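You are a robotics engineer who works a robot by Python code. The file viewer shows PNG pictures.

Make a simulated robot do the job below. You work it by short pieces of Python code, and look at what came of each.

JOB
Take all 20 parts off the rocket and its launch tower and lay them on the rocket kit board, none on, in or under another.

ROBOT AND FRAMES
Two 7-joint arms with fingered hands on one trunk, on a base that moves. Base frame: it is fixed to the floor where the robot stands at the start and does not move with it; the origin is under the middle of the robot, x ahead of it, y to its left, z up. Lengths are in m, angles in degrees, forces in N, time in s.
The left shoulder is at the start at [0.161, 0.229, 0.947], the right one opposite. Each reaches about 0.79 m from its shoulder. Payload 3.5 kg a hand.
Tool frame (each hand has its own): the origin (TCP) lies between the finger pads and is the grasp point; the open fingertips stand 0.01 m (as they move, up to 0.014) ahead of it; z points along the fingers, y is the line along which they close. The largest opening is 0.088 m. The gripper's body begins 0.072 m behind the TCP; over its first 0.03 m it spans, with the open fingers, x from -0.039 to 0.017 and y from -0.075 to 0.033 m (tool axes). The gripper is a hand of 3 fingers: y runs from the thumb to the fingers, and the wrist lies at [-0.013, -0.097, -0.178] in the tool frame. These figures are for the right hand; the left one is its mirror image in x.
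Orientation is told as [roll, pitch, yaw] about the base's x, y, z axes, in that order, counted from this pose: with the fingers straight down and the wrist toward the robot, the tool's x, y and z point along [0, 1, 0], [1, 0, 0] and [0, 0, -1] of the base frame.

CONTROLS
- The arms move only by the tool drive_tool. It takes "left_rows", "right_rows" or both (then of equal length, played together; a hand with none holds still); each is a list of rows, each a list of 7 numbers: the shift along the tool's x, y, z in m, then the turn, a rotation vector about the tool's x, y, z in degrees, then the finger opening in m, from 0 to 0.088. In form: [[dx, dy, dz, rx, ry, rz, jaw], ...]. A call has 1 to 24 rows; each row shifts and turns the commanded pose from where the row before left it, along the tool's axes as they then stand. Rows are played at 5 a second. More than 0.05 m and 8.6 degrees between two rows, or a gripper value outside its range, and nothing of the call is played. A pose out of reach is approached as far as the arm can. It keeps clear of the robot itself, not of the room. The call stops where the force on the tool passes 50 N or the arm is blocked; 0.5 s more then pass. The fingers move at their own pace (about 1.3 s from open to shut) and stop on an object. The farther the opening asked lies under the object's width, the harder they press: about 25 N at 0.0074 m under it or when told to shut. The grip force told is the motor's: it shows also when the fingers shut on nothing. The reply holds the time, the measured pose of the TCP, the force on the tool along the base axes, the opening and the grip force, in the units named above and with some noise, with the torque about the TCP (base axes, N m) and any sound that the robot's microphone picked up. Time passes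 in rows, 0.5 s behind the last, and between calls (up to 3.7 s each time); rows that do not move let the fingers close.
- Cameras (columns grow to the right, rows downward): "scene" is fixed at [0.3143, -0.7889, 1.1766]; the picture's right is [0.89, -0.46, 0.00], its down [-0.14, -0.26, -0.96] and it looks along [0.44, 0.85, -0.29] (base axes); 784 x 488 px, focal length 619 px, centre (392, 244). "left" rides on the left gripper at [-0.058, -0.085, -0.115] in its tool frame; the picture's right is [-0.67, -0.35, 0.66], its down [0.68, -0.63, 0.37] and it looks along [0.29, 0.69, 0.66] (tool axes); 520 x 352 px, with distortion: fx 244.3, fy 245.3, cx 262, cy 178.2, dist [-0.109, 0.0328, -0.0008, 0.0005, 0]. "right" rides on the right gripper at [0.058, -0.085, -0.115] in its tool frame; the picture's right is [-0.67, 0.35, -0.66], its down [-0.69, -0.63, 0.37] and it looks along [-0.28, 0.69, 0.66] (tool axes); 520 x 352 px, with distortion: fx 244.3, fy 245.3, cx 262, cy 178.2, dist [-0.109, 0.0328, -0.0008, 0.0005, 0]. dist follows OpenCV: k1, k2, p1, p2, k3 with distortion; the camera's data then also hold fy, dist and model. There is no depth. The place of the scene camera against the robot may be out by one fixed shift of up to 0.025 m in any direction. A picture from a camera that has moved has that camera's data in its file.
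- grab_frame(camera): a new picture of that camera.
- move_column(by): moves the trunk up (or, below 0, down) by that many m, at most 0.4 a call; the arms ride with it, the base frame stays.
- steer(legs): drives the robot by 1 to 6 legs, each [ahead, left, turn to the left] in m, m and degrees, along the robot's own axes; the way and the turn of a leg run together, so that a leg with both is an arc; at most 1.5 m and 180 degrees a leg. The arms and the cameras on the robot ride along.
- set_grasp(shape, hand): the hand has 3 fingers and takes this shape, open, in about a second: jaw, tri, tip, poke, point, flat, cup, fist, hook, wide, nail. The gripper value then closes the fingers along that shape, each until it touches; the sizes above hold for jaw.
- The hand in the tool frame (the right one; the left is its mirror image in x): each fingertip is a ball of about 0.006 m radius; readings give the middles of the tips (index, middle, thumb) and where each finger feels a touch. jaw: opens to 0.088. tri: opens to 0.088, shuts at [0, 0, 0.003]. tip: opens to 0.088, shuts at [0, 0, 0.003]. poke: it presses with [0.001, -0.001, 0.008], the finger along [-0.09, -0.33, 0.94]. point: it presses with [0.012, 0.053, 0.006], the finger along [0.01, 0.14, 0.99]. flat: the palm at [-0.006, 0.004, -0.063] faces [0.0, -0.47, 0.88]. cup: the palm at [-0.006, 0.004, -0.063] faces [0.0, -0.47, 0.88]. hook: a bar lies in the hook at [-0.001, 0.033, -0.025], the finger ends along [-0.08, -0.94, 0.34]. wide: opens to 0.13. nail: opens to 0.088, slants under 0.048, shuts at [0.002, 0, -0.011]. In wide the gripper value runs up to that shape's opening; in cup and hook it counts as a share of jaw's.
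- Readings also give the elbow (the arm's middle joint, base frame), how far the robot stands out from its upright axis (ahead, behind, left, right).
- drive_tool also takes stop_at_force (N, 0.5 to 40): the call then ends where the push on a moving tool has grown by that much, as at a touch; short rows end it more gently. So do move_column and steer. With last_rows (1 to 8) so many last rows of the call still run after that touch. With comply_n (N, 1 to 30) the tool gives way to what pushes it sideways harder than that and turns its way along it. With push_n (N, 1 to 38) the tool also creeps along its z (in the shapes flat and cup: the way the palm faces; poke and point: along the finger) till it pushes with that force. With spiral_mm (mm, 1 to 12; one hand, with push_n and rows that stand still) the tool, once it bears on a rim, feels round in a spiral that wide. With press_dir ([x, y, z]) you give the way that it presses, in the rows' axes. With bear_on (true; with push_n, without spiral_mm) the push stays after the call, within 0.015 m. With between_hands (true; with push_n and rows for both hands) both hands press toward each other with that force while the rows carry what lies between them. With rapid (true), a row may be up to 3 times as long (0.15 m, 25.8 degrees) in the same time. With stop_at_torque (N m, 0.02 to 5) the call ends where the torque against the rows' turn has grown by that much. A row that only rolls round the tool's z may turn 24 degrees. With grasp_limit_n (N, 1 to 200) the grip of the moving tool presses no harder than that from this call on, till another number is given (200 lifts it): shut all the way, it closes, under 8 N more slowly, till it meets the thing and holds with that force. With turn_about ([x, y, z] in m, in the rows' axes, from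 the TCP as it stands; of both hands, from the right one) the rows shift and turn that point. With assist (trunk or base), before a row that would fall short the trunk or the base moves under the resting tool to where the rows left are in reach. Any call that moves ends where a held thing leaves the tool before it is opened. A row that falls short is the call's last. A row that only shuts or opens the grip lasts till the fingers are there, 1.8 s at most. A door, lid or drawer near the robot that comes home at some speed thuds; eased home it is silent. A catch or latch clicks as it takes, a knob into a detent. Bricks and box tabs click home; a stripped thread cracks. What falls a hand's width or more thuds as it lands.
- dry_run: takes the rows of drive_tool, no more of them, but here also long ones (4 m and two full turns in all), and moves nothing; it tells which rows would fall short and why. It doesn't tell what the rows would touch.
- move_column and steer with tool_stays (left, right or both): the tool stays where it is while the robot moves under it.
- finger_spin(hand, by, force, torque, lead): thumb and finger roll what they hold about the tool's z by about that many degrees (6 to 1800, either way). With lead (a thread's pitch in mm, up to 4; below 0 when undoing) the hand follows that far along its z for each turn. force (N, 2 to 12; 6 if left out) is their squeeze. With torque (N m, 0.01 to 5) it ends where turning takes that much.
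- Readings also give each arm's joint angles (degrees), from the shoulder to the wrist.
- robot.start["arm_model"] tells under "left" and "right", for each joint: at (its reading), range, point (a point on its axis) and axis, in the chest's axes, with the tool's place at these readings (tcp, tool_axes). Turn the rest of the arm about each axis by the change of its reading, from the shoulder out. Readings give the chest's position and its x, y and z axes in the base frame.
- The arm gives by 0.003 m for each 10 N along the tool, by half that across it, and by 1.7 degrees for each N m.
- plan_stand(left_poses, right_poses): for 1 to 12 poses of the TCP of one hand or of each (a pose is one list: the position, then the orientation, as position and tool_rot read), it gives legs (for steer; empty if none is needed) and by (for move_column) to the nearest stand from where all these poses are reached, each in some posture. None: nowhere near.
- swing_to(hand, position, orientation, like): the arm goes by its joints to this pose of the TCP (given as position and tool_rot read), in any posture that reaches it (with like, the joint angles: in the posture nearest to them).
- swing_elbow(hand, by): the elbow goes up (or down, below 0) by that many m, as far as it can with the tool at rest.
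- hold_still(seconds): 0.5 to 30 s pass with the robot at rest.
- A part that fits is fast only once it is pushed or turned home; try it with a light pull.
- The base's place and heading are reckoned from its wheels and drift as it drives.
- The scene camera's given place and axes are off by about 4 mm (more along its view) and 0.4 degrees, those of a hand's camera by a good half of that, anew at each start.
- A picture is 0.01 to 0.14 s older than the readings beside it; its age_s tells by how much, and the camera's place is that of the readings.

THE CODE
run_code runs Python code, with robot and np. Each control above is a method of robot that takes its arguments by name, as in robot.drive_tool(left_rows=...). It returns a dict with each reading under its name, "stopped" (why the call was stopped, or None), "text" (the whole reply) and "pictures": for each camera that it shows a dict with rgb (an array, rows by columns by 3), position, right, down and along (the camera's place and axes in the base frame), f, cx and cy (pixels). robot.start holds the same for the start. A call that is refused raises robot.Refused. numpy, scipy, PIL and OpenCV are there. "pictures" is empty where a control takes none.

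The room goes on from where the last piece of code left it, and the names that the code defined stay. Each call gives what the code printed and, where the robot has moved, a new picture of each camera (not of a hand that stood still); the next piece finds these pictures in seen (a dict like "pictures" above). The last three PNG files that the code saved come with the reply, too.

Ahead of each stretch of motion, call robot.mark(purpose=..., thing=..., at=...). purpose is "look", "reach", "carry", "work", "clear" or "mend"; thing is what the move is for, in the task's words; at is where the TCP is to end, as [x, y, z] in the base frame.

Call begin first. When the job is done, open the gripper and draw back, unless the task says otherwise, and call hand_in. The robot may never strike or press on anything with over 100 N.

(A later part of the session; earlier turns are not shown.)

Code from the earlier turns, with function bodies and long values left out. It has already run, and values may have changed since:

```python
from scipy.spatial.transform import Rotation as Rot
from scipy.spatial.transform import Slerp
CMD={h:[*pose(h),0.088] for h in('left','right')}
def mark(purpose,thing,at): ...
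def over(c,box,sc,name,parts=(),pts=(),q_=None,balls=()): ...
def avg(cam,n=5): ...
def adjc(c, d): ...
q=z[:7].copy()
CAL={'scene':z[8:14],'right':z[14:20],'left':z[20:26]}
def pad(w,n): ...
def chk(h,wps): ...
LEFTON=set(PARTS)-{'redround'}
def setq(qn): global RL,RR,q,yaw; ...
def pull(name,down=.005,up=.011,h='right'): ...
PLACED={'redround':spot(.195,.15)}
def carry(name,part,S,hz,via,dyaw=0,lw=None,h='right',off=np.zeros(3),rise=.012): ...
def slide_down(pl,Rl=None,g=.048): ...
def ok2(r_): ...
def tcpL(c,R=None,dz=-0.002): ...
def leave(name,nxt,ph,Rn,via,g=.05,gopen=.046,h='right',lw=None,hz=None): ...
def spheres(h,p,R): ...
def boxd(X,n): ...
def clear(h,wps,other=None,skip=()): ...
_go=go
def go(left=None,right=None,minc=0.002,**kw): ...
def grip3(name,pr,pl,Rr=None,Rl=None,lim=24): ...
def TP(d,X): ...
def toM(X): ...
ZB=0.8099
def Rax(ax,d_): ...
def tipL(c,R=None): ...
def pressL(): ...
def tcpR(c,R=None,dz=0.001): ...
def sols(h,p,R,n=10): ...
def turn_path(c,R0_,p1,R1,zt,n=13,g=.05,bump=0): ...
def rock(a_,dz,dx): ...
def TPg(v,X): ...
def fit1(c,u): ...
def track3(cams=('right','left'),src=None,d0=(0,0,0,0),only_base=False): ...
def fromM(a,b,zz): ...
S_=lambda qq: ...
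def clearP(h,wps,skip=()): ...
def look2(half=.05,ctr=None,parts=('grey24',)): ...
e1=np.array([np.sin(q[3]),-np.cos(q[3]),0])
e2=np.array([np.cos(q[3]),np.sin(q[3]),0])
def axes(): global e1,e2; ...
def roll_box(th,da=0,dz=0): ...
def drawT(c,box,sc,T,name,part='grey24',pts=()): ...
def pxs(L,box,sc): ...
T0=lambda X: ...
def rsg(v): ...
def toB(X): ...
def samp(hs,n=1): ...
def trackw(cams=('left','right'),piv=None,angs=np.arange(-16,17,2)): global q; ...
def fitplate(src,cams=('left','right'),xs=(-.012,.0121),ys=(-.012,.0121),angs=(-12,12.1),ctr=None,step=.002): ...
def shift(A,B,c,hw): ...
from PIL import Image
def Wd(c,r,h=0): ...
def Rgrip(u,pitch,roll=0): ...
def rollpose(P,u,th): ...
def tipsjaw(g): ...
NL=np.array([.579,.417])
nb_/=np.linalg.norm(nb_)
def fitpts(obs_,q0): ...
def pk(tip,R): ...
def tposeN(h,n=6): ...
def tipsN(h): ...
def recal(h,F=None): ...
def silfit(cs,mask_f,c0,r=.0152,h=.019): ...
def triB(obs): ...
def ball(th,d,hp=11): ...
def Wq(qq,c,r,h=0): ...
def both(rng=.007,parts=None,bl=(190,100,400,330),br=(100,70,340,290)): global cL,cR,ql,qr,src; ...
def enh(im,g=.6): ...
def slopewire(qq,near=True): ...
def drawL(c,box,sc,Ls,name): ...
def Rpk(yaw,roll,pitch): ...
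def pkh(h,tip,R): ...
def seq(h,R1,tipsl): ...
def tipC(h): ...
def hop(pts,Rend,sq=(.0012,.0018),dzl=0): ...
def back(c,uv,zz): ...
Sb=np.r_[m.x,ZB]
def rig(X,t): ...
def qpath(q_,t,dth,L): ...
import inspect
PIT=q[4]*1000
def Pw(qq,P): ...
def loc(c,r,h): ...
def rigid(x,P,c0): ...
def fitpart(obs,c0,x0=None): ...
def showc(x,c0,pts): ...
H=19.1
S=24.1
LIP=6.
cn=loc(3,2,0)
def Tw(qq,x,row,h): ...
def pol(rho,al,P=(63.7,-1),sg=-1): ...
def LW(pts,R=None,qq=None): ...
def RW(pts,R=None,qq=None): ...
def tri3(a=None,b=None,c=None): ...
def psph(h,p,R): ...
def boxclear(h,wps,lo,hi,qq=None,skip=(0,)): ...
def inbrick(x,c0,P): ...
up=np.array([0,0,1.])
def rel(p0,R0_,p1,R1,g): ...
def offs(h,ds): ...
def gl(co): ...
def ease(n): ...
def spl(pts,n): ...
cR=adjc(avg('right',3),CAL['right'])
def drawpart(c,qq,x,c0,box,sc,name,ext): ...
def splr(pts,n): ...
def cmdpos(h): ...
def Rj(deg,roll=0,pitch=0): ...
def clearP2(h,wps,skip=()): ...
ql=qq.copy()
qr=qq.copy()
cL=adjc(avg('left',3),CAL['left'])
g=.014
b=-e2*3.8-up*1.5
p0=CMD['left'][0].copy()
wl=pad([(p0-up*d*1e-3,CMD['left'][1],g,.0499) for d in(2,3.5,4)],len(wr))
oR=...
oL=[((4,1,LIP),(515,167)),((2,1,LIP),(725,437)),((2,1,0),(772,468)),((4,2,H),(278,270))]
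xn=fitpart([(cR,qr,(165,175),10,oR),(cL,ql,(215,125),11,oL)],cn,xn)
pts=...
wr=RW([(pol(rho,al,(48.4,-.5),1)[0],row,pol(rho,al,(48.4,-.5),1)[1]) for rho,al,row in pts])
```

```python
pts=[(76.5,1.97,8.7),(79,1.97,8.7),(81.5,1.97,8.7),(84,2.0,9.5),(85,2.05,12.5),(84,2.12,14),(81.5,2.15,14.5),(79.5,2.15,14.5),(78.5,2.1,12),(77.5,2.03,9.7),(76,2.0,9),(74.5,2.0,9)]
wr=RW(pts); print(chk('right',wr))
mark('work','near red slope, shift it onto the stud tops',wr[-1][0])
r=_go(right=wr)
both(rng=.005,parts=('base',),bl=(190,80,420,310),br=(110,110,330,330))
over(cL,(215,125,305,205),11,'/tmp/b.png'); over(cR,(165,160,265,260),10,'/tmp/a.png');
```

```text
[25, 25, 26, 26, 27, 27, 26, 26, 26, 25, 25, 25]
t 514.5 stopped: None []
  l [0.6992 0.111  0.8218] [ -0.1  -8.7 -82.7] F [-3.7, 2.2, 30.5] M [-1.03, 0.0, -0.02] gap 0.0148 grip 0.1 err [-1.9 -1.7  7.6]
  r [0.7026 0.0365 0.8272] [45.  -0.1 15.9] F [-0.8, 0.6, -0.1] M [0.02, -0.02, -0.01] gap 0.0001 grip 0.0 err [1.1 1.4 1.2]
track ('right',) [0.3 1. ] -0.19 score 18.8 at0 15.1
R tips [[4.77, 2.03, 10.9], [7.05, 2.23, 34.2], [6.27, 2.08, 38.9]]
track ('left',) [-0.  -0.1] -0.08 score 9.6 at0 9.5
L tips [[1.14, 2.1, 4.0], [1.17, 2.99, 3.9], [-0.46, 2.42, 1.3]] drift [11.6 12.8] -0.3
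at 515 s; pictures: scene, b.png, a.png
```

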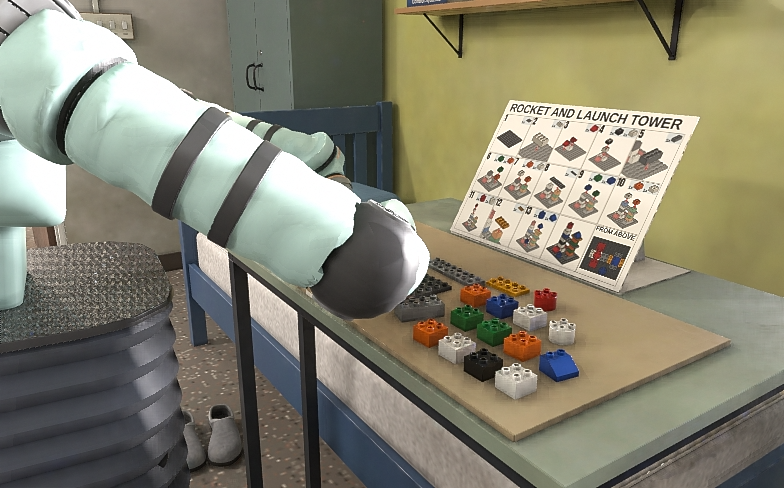

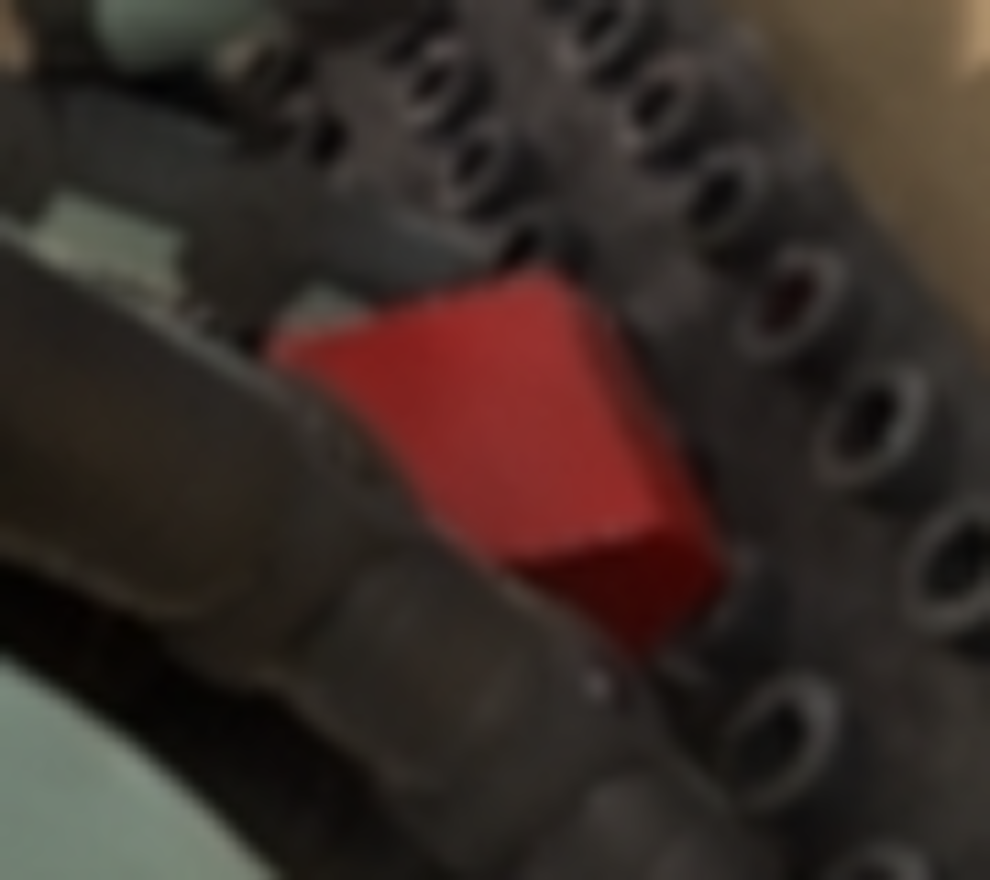

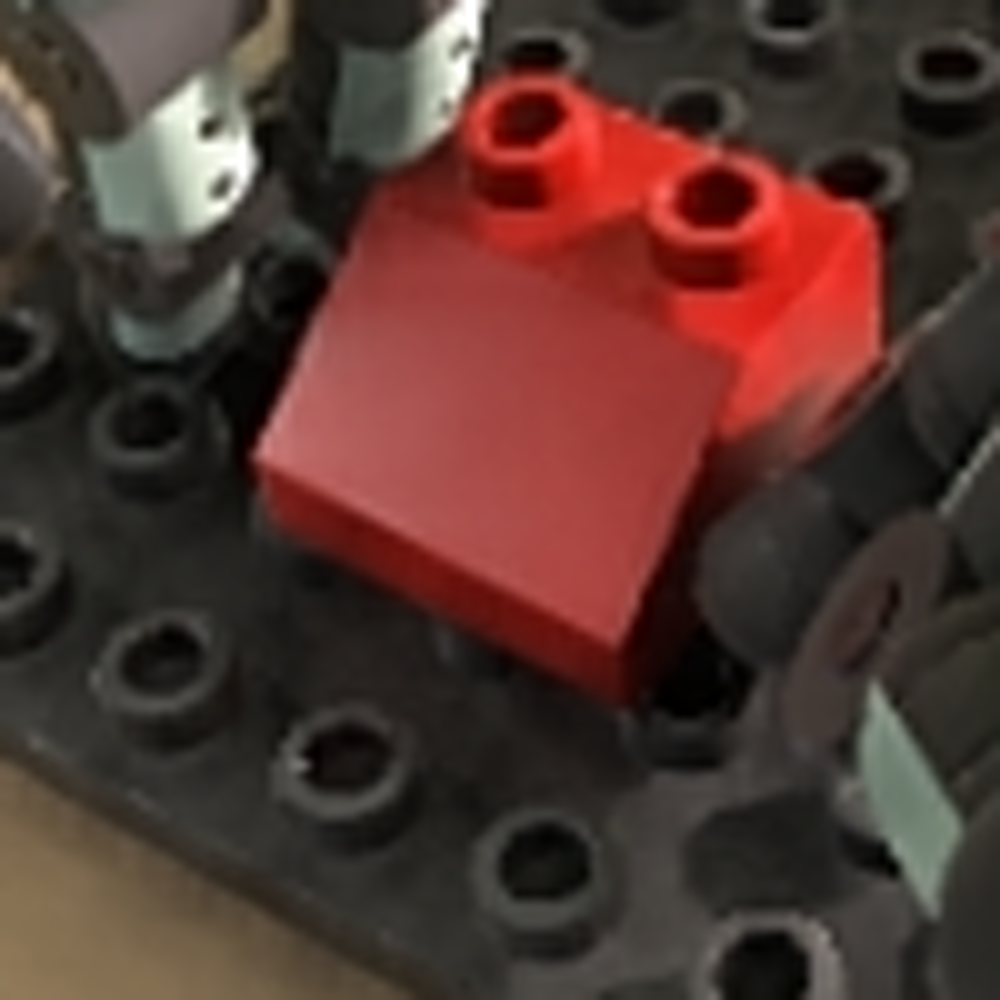

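```python
oR=[((2.5,2.5,S),(528,118)),((3.5,2.5,S),(717,195)),((4,3,H),(868,208)),((2,2,H),(375,188)),((4,2,H),(740,360)),((2,1,LIP),(254,460)),((4,1,LIP),(618,647)),((4,1,0),(625,712)),((2,1,0),(270,525))]
oL=[((4,1,LIP),(540,262)),((2,1,LIP),(655,520)),((2,1,0),(728,565)),((4,2,H),(270,348))]
xn=fitpart([(cR,qr,(165,160),10,oR),(cL,ql,(215,125),11,oL)],cn,xn); showc(xn,cn,[(2,1,0),(2,3,0),(4,1,0),(4,3,0),(3,2,0)])
print(inbrick(xn,cn,loc(4.77,2.03,10.9)).round(2))
from scipy.spatial import ConvexHull
def support(cx,cy,yw,t=1.5,com=(0,2.)):
    u=np.arange(-15.7,15.71,.4); U,V=np.meshgrid(u,u); rr=np.hypot(U,V)
    m=(np.maximum(abs(U),abs(V))>15.7-t)|((rr<6.4)&(rr>5.2)); U=U[m];V=V[m]; c,s_=np.cos(np.radians(yw)),np.sin(np.radians(yw))
    X=cx+c*U-s_*V; Y=cy+s_*U+c*V; i=np.clip(np.floor(X/PIT),0,9)+.5; j=np.clip(np.floor(Y/PIT),0,7)+.5
    on=np.hypot(X-i*PIT,Y-j*PIT)<4.3
    if on.sum()<4: return -99
    try: E=ConvexHull(np.c_[U[on],V[on]]).equations
    except Exception: return -99
    return -(E[:,:2]@np.array(com)+E[:,2]).max()
c0=rigid(xn,loc(3,2,0),cn)[0]
for hdg in (-25,-20,-15,-10,0,10,15,20,25):
    print(hdg,[int(support(c0[0]-s*np.cos(np.radians(hdg)),c0[1]+s*np.sin(np.radians(hdg)),-hdg)) for s in np.arange(0,62,2.5)],'row at col .5',round((c0[1]+(c0[0]-8)*np.tan(np.radians(hdg)))/PIT,2))
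```

```text
shift [7.6 3.9 4.6] rot [-4.2 -2.6 -2.7] rms 0.99
(2, 1, 0) -> (np.float64(2.43), np.float64(1.29), np.float64(5.0))
(2, 3, 0) -> (np.float64(2.53), np.float64(3.29), np.float64(2.8))
(4, 1, 0) -> (np.float64(4.43), np.float64(1.2), np.float64(6.5))
(4, 3, 0) -> (np.float64(4.53), np.float64(3.19), np.float64(4.2))
(3, 2, 0) -> (np.float64(3.48), np.float64(2.24), np.float64(4.6))
[4.31 1.82 5.12]
-25 [13, 12, 12, 13, 13, 11, 12, 12, 12, 13, 10, 8, 13, 13, 12, 6, 6, 4, 4, 3, 2, 0, -5, -5, -5] row at col .5 0.86
-20 [12, 11, 5, 4, 7, 7, 10, 9, 5, 6, 7, 8, 12, 12, 11, 10, 4, 4, 4, 3, 2, 0, -1, -4, -14] row at col .5 1.16
-15 [12, 11, 5, 4, 7, 7, 9, 9, 4, 4, 7, 8, 13, 13, 12, 13, 11, 9, 6, 4, 2, 0, -2, -4, -7] row at col .5 1.45
-10 [12, 11, 4, 4, 4, 7, 8, 7, 2, 0, -1, 7, 11, 10, 4, 2, 3, 7, 5, 4, 1, -1, -3, -5, -8] row at col .5 1.72
0 [6, 5, 3, 2, 3, 5, 6, 5, 4, 2, 2, 4, 6, 6, 4, 2, 2, 4, 4, 3, 0, -1, -3, -12, -12] row at col .5 2.24
10 [12, 12, 6, 8, 11, 13, 13, 13, 13, 10, 10, 13, 13, 13, 13, 12, 9, 6, 6, 4, 1, 0, -3, -7, -10] row at col .5 2.77
15 [12, 13, 13, 9, 11, 13, 13, 13, 13, 12, 10, 13, 12, 13, 13, 8, 7, 1, 4, 4, 2, 0, -3, -4, -14] row at col .5 3.04
20 [13, 13, 13, 9, 10, 13, 13, 13, 13, 8, 7, 6, 5, 9, 9, 7, 7, 4, 5, 7, 4, 2, 0, -2, -4] row at col .5 3.33
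25 [13, 13, 13, 8, 10, 13, 13, 13, 10, 9, 11, 12, 13, 13, 13, 8, 9, 8, 9, 7, 6, 3, 1, 0, -2] row at col .5 3.63
at 515 s; pictures: none, as the robot has not moved
```

```python
setq(ql);axes()
PLACED['white24']=np.r_[Tw(ql,0,0,0)[:2]*0+[0.716,0.262],0]; PLACED['redfar']=np.array([0.828,0.131,0])
LEFTON.discard('rednear')
r0=cmdpos('right')
wr=RW([(80,2.05,11)]+splr([(80,2.05,11),(95,2.5,17),(120,3.8,16),(126.2,4.0,9)],6)+[(126.2,4.0,5),(126.2,4.0,2.5)])
gc=rigid(xn,loc(3,2.17,7),cn)[0]; print(gc/[PIT,PIT,1]); Rg=Rj(-6)
pG=Tw(ql,gc[0],gc[1]/PIT,15)+np.array([.0015,-.0005,0]); p0=CMD['left'][0].copy(); Ra=CMD['left'][1]; sl=Slerp([0,1],Rot.from_matrix([Ra,Rg]))
hz=lambda p,h:np.r_[p[:2],q[2]+h*1e-3]
Wl=[(hz(p0,8),0,.014),(hz(p0,24),.1,.014),(hz(p0*.9+pG*.1,38),.3,.014),(hz(p0*.6+pG*.4,43),.6,.028),(hz(p0*.25+pG*.75,43),.85,.044),(hz(pG,38),1,.044),(hz(pG,28),1,.044),(hz(pG,20),1,.044),(hz(pG,15.5),1,.044),(pG,1,.031),(pG,1,.031),(pG,1,.031)]
wl=[(p,sl(t).as_matrix(),g_,.0499) for p,t,g_ in Wl]; wr=pad(wr,len(wl))
print(chk('left',wl),chk('right',wr),clear('left',wl,wr),clearP2('right',wr),clearP('left',wl))
for w in wl[:7]: print(toB(w[0]+tipsjaw(w[2])@w[1].T).tolist())
mark('reach','near red slope',pG)
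r=_go(left=wl,right=wr,rstep=8.5)
both(rng=.005,parts=('base',),bl=(170,110,400,320),br=(20,110,330,340))
```

```text
[ 3.47136886  2.44651183 11.41281719]
[55, 54, 53, 54, 56, 57, 56, 55, 55, 55, 55, 55] [26, 27, 30, 36, 43, 48, 50, 50, 51, 51, 51, 51] ((np.float64(0.045), 'base', 7, 0), (np.float64(0.067), 'hand', [7, 7], 0)) (0.018, 'grey24', 9, 11) (np.float64(0.068), 'blueround', 7, 9)
[[1.11, 2.23, 6.8], [1.1, 3.12, 6.8], [-0.47, 2.53, 4.3]]
[[1.1, 2.22, 22.6], [1.11, 3.11, 22.6], [-0.48, 2.54, 20.4]]
[[1.42, 2.2, 36.2], [1.44, 3.09, 36.2], [-0.16, 2.56, 34.8]]
[[2.81, 2.15, 41.1], [2.86, 3.04, 41.1], [0.36, 2.61, 39.9]]
[[4.42, 2.07, 40.6], [4.5, 2.95, 40.6], [0.98, 2.69, 40.4]]
[[5.22, 2.04, 35.0], [5.31, 2.92, 35.0], [1.78, 2.72, 36.0]]
[[5.22, 2.04, 25.0], [5.31, 2.92, 25.0], [1.78, 2.72, 26.0]]
t 518.0 stopped: None ['left_mean force: [-0.1, -0.63, 1.32]', 'right_mean force: [-1.45, -0.29, 5.08]']
  l [0.7073 0.0628 0.8295] [  0.4  -0.  -88.7] F [0.4, 0.0, 0.1] M [0.01, 0.02, 0.0] gap 0.0305 grip 0.0 err [ 0.1  0.6 -1.9]
  r [ 0.7403 -0.0103  0.8223] [45.1  0.  16. ] F [0.1, -0.5, 2.6] M [-0.14, 0.0, 0.0] gap 0.0001 grip 0.1 err [0.8 0.9 2.9]
track ('right',) [ 1.9 -0.8] 0.1 score 29.3 at0 10.0
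R tips [[7.91, 3.84, 5.7], [10.23, 4.12, 29.3], [9.45, 3.97, 34.0]]
track ('left',) [ 2.7 -0.4] -0.05 score 21.1 at0 1.9
L tips [[4.82, 1.94, 10.2], [4.83, 2.78, 10.3], [1.98, 2.55, 9.7]] drift [14.3 12.4] -0.4
at 518 s; pictures: scene, right, left, b.png, a.png
```

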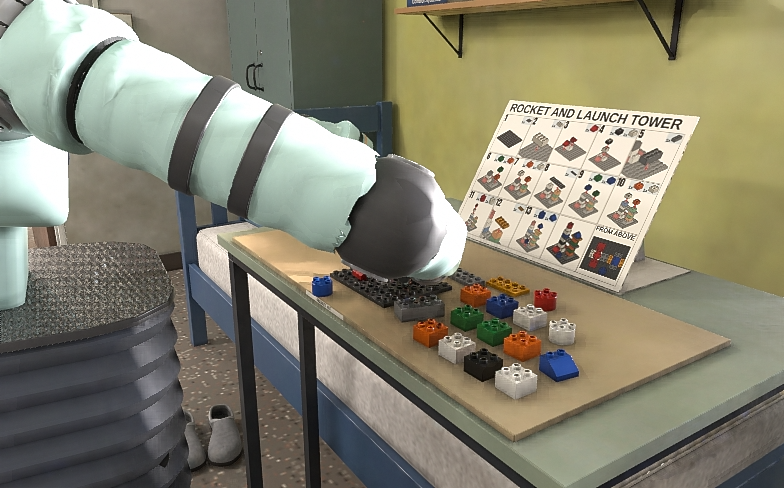

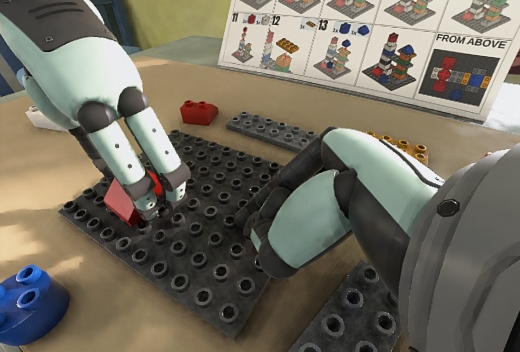

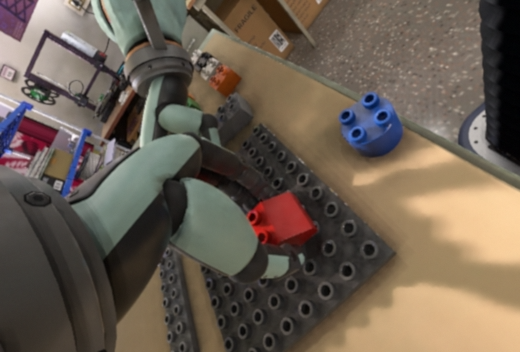

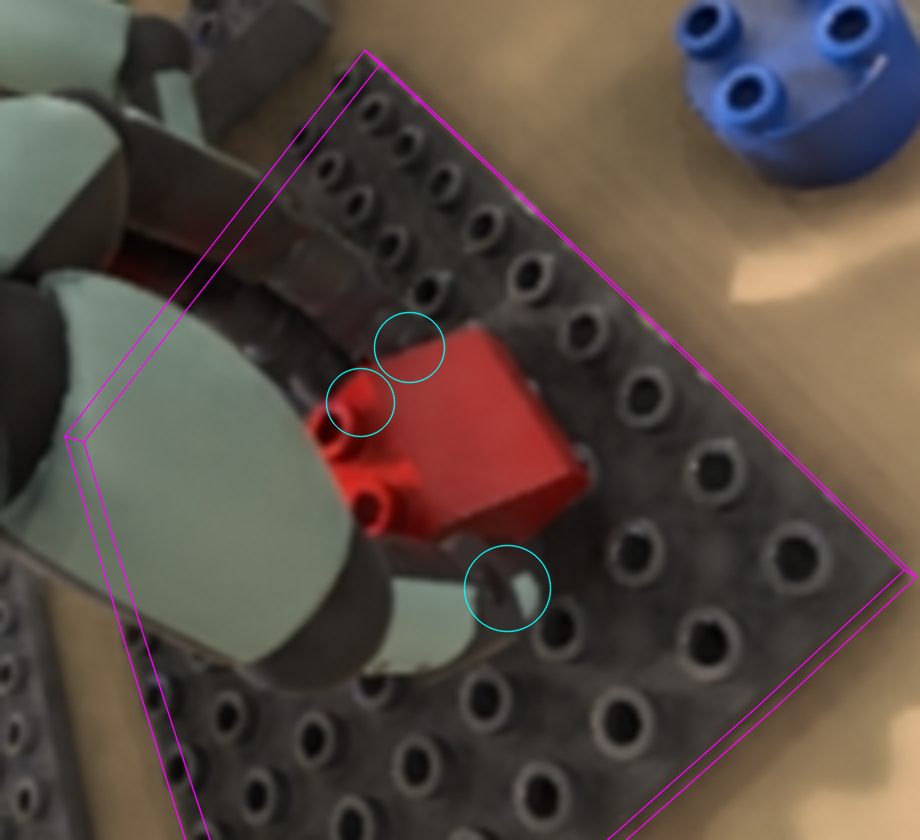

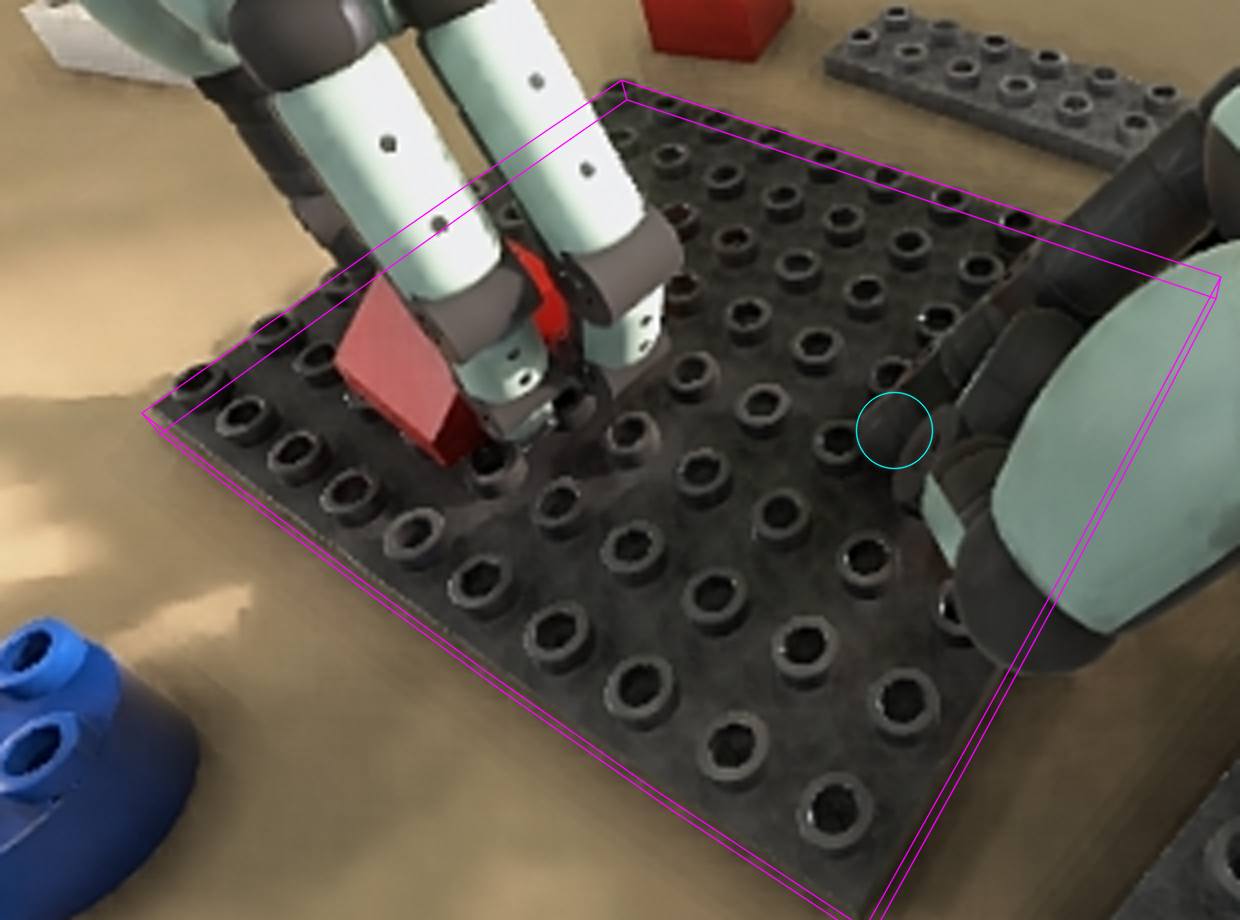

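```python
setq(ql);axes()
pS=CMD['left'][0].copy()+up*.002; hd=-e1*np.cos(np.radians(23))+e2*np.sin(np.radians(23))
wl=[(pS+hd*s*1e-3,Rj(a),.031,.0499) for s,a in[(0,-12),(1,-19),(4,-23),(11,-23),(19,-23),(27,-23),(32,-23)]]
print(chk('left',wl))
mark('carry','near red slope',wl[-1][0])
r=_go(left=wl,rstep=8.5)
both(rng=.005,parts=('base',),bl=(170,110,400,320),br=(20,110,330,340))
```

```text
[54, 52, 49, 49, 48, 48, 47]
t 519.7 stopped: None []
  l [0.7154 0.094  0.832 ] [   0.2   -0.2 -106. ] F [-0.6, 0.9, -0.5] M [0.01, 0.0, 0.04] gap 0.0304 grip 0.0 err [-0.6  1.1 -1.4]
  r [ 0.7401 -0.0104  0.8223] [45.1  0.  16. ] F [-2.5, 0.4, 8.8] M [0.17, 0.0, -0.07] gap 0.0001 grip 0.1 err [0.6 0.8 2.9]
track ('right',) [0.2 0. ] 0.11 score 35.5 at0 35.2
R tips [[7.91, 3.8, 5.7], [10.24, 4.08, 29.3], [9.46, 3.94, 34.0]]
track ('left',) [ 0.4 -0.3] 0.07 score 14.7 at0 14.3
L tips [[2.7, 2.28, 12.7], [2.96, 3.08, 12.9], [0.18, 3.71, 12.2]] drift [14.7 12.1] -0.3
at 520 s; pictures: scene, left, b.png, a.png
```

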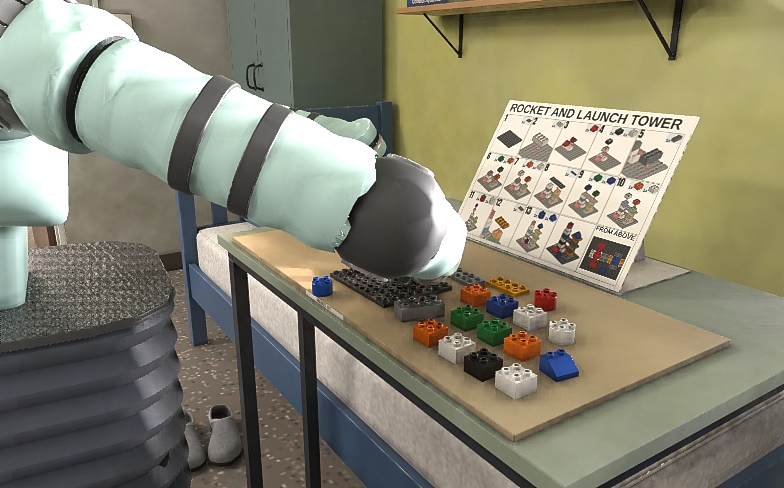

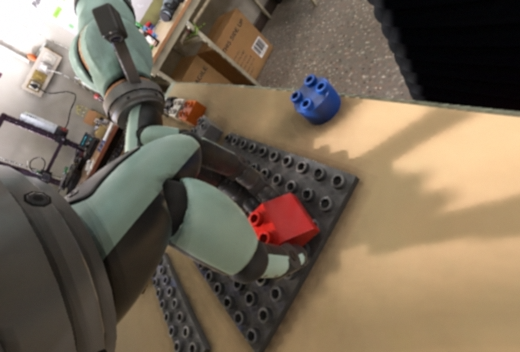

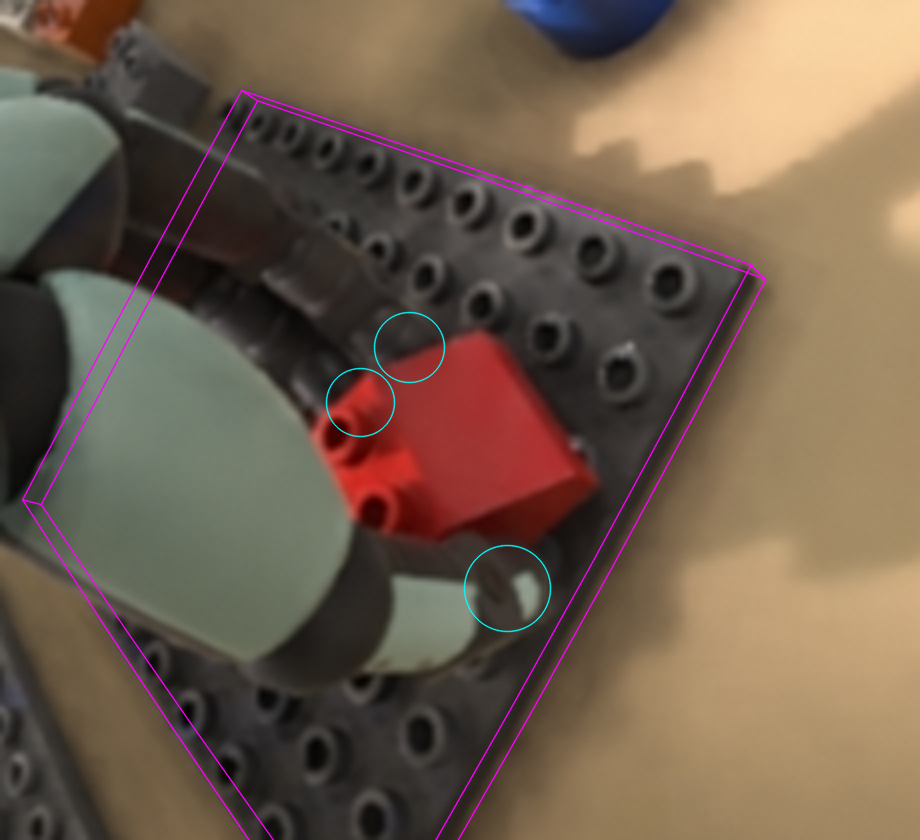

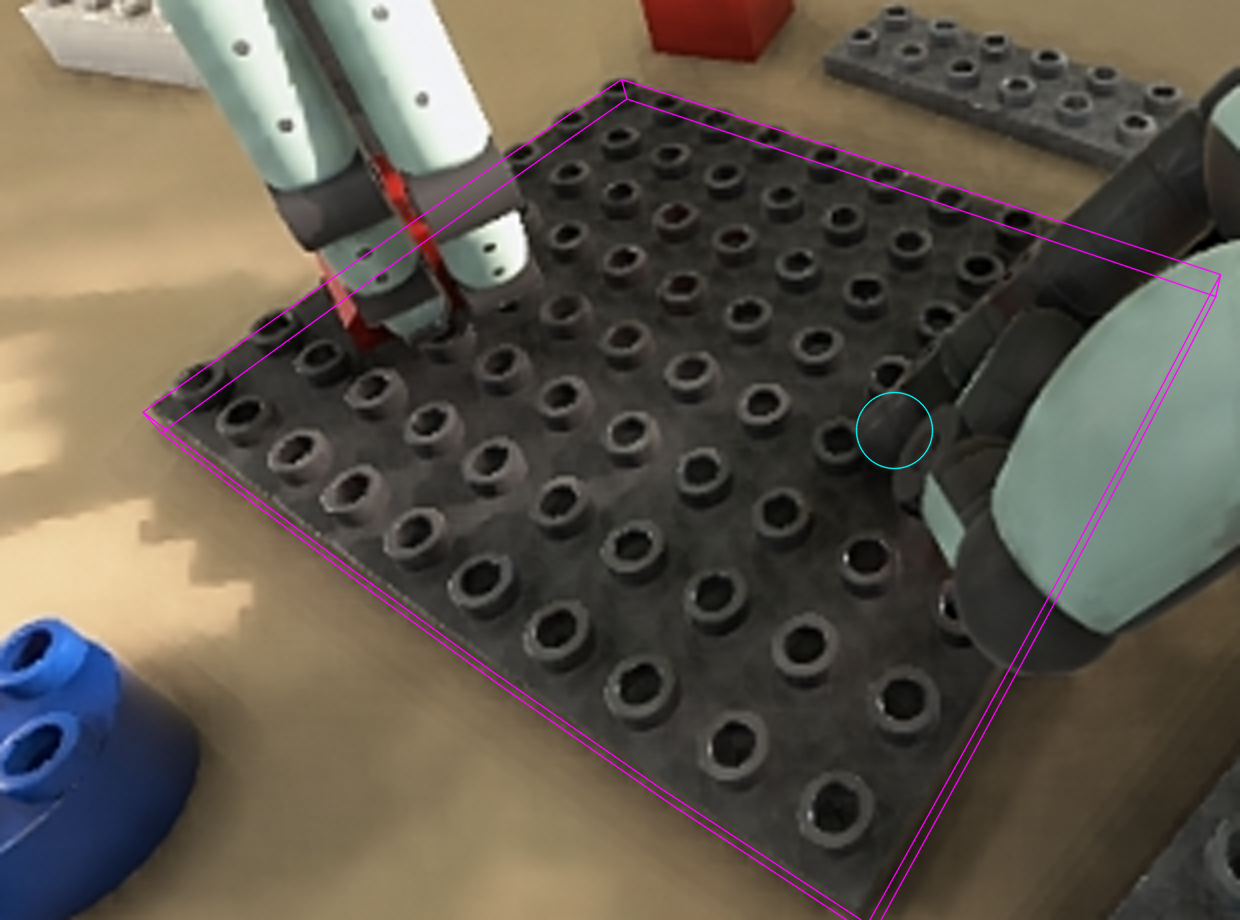

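```python
R23=Rj(-23); fo=tipsjaw(.031)[:2].mean(0); f0=CMD['left'][0]+R23@fo; axp=np.cross(up,hd)
wl=[]
for s,dz,pt in zip([36,44,53,62,71,80,88,95,101,105,106],[0,0,0,-1,-2,-2.3,-3,-6,-9,-10.5,-10.5],[0,0,3,8,11,11,11,7,3,0,0]):
    R1=Rax(axp,pt)@R23; wl.append((f0+(hd*(s-32)+up*dz)*1e-3-R1@fo,R1,.031,.0499))
for w in wl: print(toB(w[0]+tipsjaw(w[2])@w[1].T).tolist())
print(chk('left',wl),clearP('left',wl),wl[-1][0])
T_=toB(wl[4][0]+tipsjaw(.031)@wl[4][1].T); assert T_[2,2]<T_[0,2]
mark('carry','near red slope',wl[-1][0])
r=_go(left=wl,rstep=8.5)
both(rng=.004,parts=('base',),bl=(170,110,400,320),br=(20,80,330,310))
```

```text
[[2.45, 2.43, 14.0], [2.79, 3.25, 14.0], [0.12, 3.76, 15.0]]
[[1.98, 2.63, 14.0], [2.33, 3.45, 14.0], [-0.35, 3.96, 15.0]]
[[1.46, 2.85, 14.0], [1.8, 3.67, 14.0], [-0.87, 4.18, 12.8]]
[[0.93, 3.08, 13.0], [1.28, 3.89, 13.0], [-1.38, 4.4, 8.1]]
[[0.41, 3.3, 12.0], [0.75, 4.12, 12.0], [-1.89, 4.62, 5.0]]
[[-0.12, 3.52, 11.7], [0.23, 4.34, 11.7], [-2.41, 4.84, 4.7]]
[[-0.59, 3.72, 11.0], [-0.24, 4.54, 11.0], [-2.88, 5.04, 4.0]]
[[-0.99, 3.9, 8.0], [-0.65, 4.71, 8.0], [-3.31, 5.22, 3.9]]
[[-1.34, 4.04, 5.0], [-1.0, 4.86, 5.0], [-3.67, 5.38, 3.8]]
[[-1.58, 4.14, 3.5], [-1.23, 4.96, 3.5], [-3.9, 5.48, 4.5]]
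[[-1.64, 4.17, 3.5], [-1.29, 4.99, 3.5], [-3.96, 5.5, 4.5]]
[46, 47, 45, 42, 40, 40, 39, 41, 43, 44, 44] (np.float64(0.062), 'white24', 2, 6) [0.73652424 0.16406835 0.822912  ]
t 522.2 stopped: None []
  l [0.7348 0.1658 0.8232] [ 0.000e+00 -1.000e-01 -1.061e+02] F [0.1, -0.3, -0.1] M [0.02, 0.02, 0.0] gap 0.0304 grip 0.1 err [-1.7  1.7  0.3]
  r [ 0.7402 -0.0103  0.8223] [45.1  0.  16. ] F [-2.6, -1.3, 8.7] M [0.17, -0.01, -0.04] gap 0.0001 grip 0.0 err [0.7 0.9 2.8]
track ('right',) [0.1 0. ] -0.19 score 40.5 at0 39.9
R tips [[7.91, 3.81, 5.7], [10.24, 4.1, 29.3], [9.46, 3.95, 34.0]]
track ('left',) [-0.5  1.2] 0.19 score 10.9 at0 9.0
L tips [[-1.58, 4.1, 3.9], [-1.32, 4.9, 4.0], [-4.1, 5.54, 3.4]] drift [14.2 13.4] -0.1
at 522 s; pictures: scene, left, b.png, a.png
```

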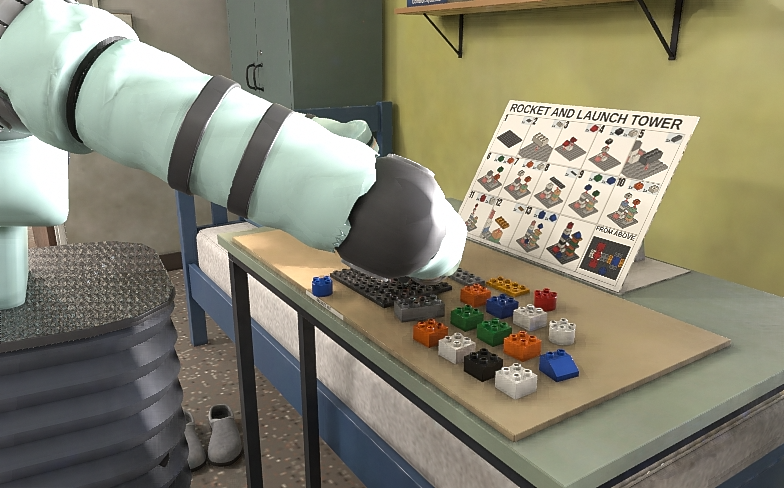

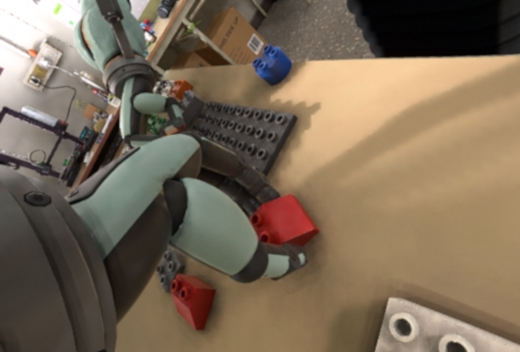

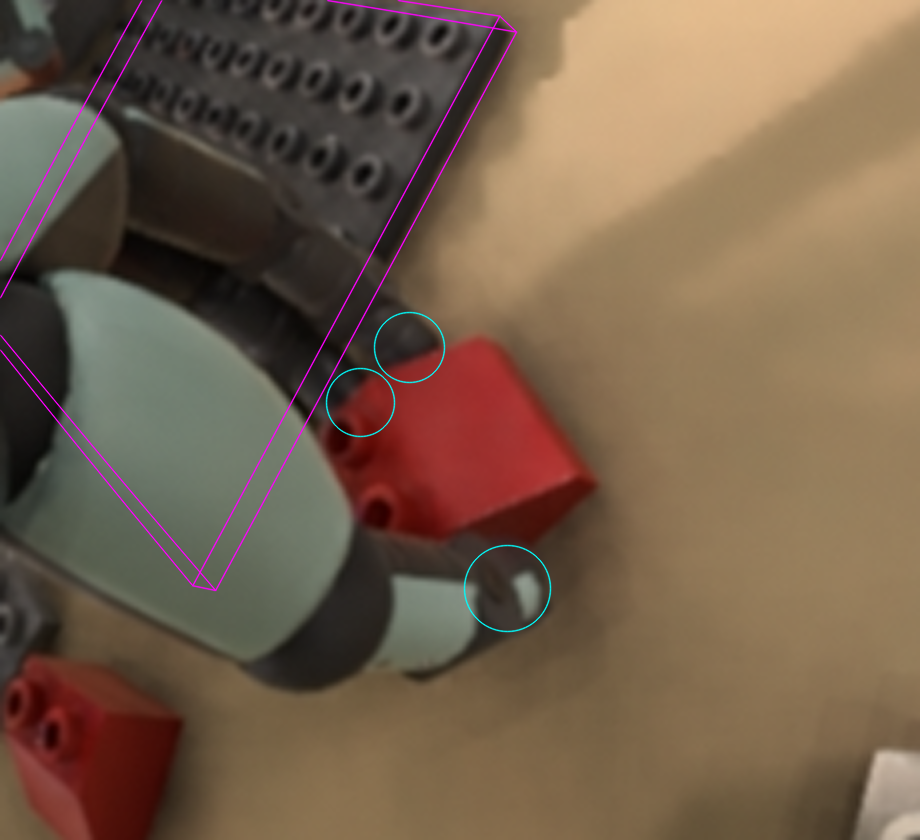

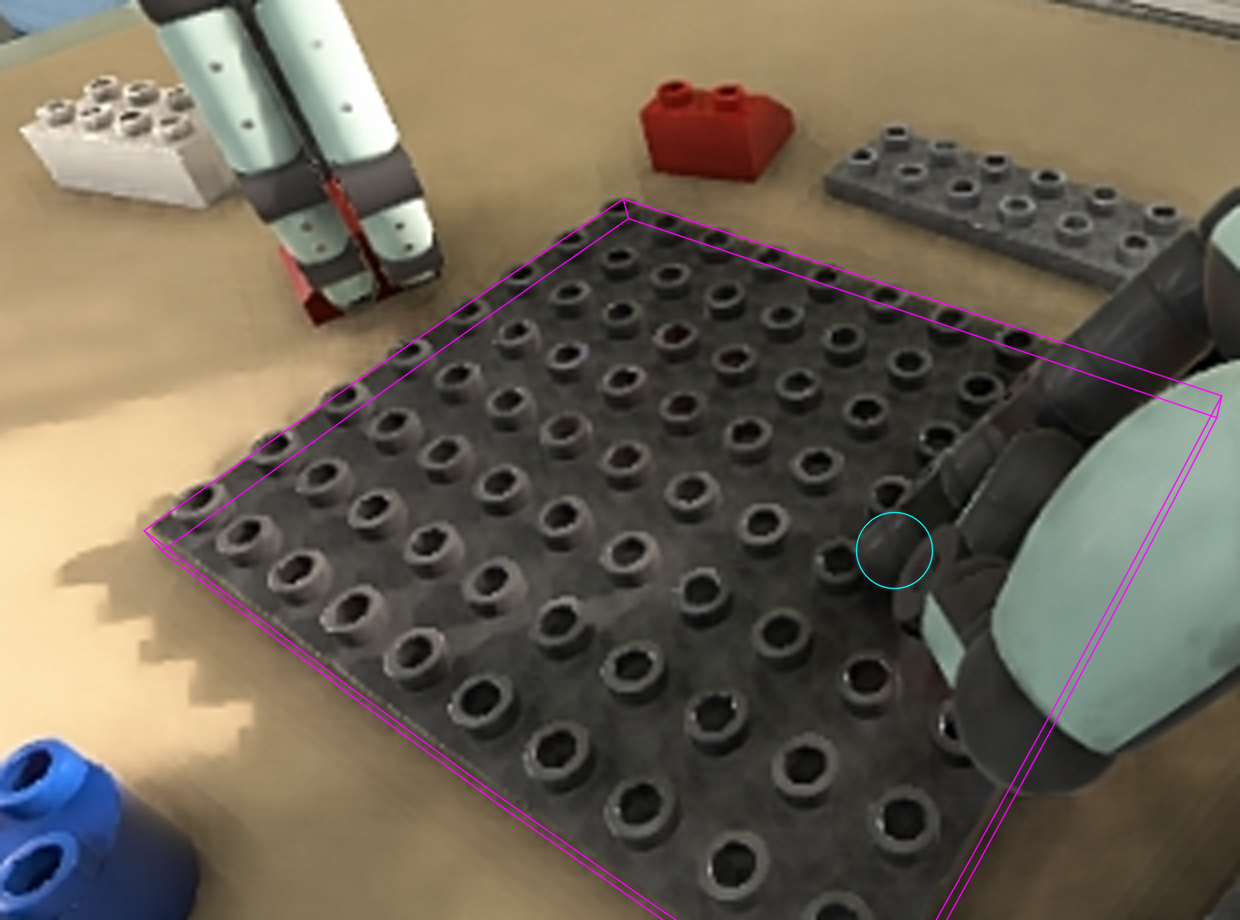

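```python
PLACED['rednear']=np.r_[CMD['left'][0][:2],0]
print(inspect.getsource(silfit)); print(type(Sb), np.shape(Sb))
s,x,y=silfit([cR,cL],lambda I:(I[...,2]>I[...,0]+25),Sb); print('round',s,x,y,(np.array([x,y])-NL)@nb_)
cS=adjc(avg('scene',4),CAL['scene'])
ring=[np.r_[x+.016*np.cos(t),y+.016*np.sin(t),ZB+h] for t in np.linspace(0,6.28,13) for h in(0,.019)]
a=over(cS,(295,255,355,315),10,None,pts=ring); b=over(cL,(235,25,310,100),8,None,pts=ring); c=over(cR,(0,225,100,325),6,None,pts=ring)
Image.fromarray(np.hstack([a,b,c])).save('/tmp/a.png'); print(Wd(0,0),Wd(10,0))
```

```text
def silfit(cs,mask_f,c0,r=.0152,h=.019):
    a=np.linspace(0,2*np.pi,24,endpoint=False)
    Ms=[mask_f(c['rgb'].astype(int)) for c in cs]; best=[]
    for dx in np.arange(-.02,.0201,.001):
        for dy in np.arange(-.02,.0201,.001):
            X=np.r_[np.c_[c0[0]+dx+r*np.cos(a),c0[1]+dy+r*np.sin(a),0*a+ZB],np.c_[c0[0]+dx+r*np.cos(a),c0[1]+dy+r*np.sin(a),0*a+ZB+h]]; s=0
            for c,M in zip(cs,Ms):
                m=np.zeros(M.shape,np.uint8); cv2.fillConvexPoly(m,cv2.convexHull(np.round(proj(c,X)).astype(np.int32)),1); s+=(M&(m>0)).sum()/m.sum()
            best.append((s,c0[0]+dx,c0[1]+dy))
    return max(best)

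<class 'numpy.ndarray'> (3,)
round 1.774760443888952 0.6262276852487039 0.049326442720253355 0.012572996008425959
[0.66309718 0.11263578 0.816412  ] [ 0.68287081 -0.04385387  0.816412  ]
at 522 s; pictures: a.png
```

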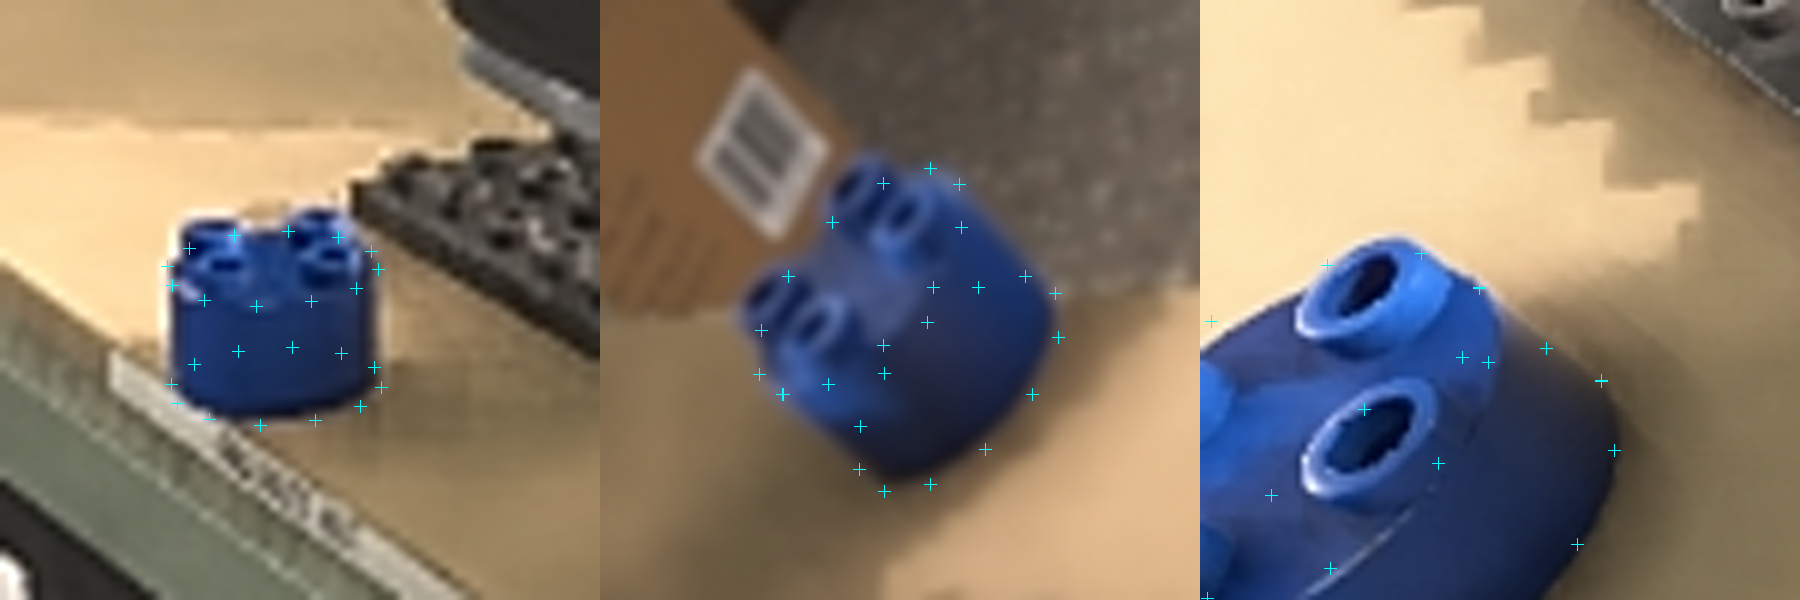

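```python
cb=np.array([0.6255,0.0497,0]); hb=np.array([np.sin(np.radians(10)),np.cos(np.radians(10)),0]); Rb=Rgrip(-hb,0)
zb=q[2]+.0065
pB=cb-Rb[:,0]*.002+[0.001,-.001,zb]; print(Rb[:,0],pB)
p0=CMD['left'][0].copy(); R1=CMD['left'][1]; sl=Slerp([0,1],Rot.from_matrix([R1,Rb]))
P_=spl(np.array([p0,p0+up*.025,p0*.85+pB*.15+up*.046,p0*.15+pB*.85+up*.048,pB+up*.028,pB])*1e3,15)*1e-3
wl=[(p0,R1,.050,.0499)]*2+[(p,sl(t).as_matrix(),.052,.0499) for p,t in zip(P_,ease(15))]
pr,Rr,_=CMD['right']; pE=np.array([.67,-.19,.94])
wr=[(p,Rr,0,.0499) for p in spl(np.array([pr,pr+up*.025,pr+[-.01,-.04,.075],pE])*1e3,15)*1e-3]; wr=pad(wr,len(wl))
print(chk('left',wl),chk('right',wr),clear('left',wl,wr),clearP2('right',wr),clearP('right',wr))
for w in wl: 
    T_=w[0]+tipsjaw(w[2])@w[1].T; print((T_[:,2].min()-ZB).round(3),np.linalg.norm(T_[:,:2]-cb[:2],axis=1).min().round(3),np.linalg.norm(T_[:,:2]-p0[:2],axis=1).min().round(3),end=' | ')
print(chk('left',[(pB+hb*s,Rb) for s in(0,.03,.06,.1)]))
```

```text
[ 0.98480775 -0.17364818  0.        ] [0.62453038 0.0490473  0.822912  ]
[43, 44, 44, 43, 41, 40, 40, 41, 43, 46, 47, 43, 41, 42, 43, 43, 44] [48, 47, 46, 47, 48, 44, 42, 39, 33, 26, 20, 15, 12, 9, 8, 8, 8] ((np.float64(0.043), 'base', 7, 1), (np.float64(0.149), 'hand', [7, 7], 2)) (0.02, 'grey24', 9, 0) (np.float64(0.015), 'grey24', 2, 0)
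0.01 0.131 0.03 | 0.01 0.131 0.03 | 0.013 0.13 0.032 | 0.022 0.13 0.032 | 0.034 0.13 0.032 | 0.048 0.122 0.025 | 0.056 0.104 0.016 | 0.057 0.085 0.025 | 0.057 0.062 0.045 | 0.058 0.038 0.069 | 0.058 0.018 0.092 | 0.058 0.014 0.111 | 0.048 0.028 0.13 | 0.035 0.031 0.135 | 0.022 0.031 0.136 | 0.013 0.031 0.136 | 0.01 0.031 0.136 | [44, 44, 44, 46]
at 522 s; pictures: none, as the robot has not moved
```

```python
best=None
for pE in ([.70,-.12,.94],[.72,-.14,.95],[.68,-.10,.95],[.70,-.08,.96]):
    pE=np.array(pE); w_=[(p,Rr,0,.0499) for p in spl(np.array([pr,pr+up*.025,pr*.65+pE*.35+up*.03,pE])*1e3,15)*1e-3]; ck=chk('right',w_); print(pE,ck)
    if '!' not in ck and (best is None or min(ck)>best[0]): best=(min(ck),w_)
wr=pad(best[1],len(wl)); print(clear('left',wl,wr)); assert clear('left',wl,wr)[1][0]>.04
mark('reach','blue round brick',pB)
r=_go(left=wl,right=wr,rstep=8.5)
cL=adjc(avg('left',3),CAL['left']); s,x,y=silfit([cL],lambda I:(I[...,2]>I[...,0]+25),cb); print(s,x,y)
over(cL,(190,140,390,320),5,'/tmp/b.png',balls=list(tipsN('left')));
```

```text
[ 0.7  -0.12  0.94] [48, 47, 47, 46, 46, 47, 45, 42, 40, 38, 36, 35, 33, 31, 30]
[ 0.72 -0.14  0.95] [48, 47, 47, 46, 48, 48, 45, 43, 37, 30, 26, 22, 19, 17, 17]
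[ 0.68 -0.1   0.95] [48, 47, 47, 46, 45, 45, 43, 40, 37, 34, 32, 30, 28, 27, 27]
[ 0.7  -0.08  0.96] [48, 47, 47, 46, 46, 46, 45, 42, 40, 37, 35, 33, 32, 31, 31]
((np.float64(0.043), 'base', 7, 1), (np.float64(0.144), 'hand', [7, 7], 9))
t 526.5 stopped: None []
  l [0.6231 0.0492 0.821 ] [-1.000e-01  2.000e-01 -1.002e+02] F [0.3, -0.8, 0.8] M [-0.01, 0.0, 0.0] gap 0.0528 grip 0.3 err [-1.4  0.2 -1.9]
  r [ 0.7004 -0.0802  0.961 ] [45.  -0.1 16. ] F [0.1, -0.1, -0.2] M [-0.03, -0.03, 0.0] gap 0.0001 grip 0.0 err [ 0.4 -0.2  1. ]
0.8843710292249047 0.6255 0.04570000000000002
at 527 s; pictures: scene, right, left, b.png
```

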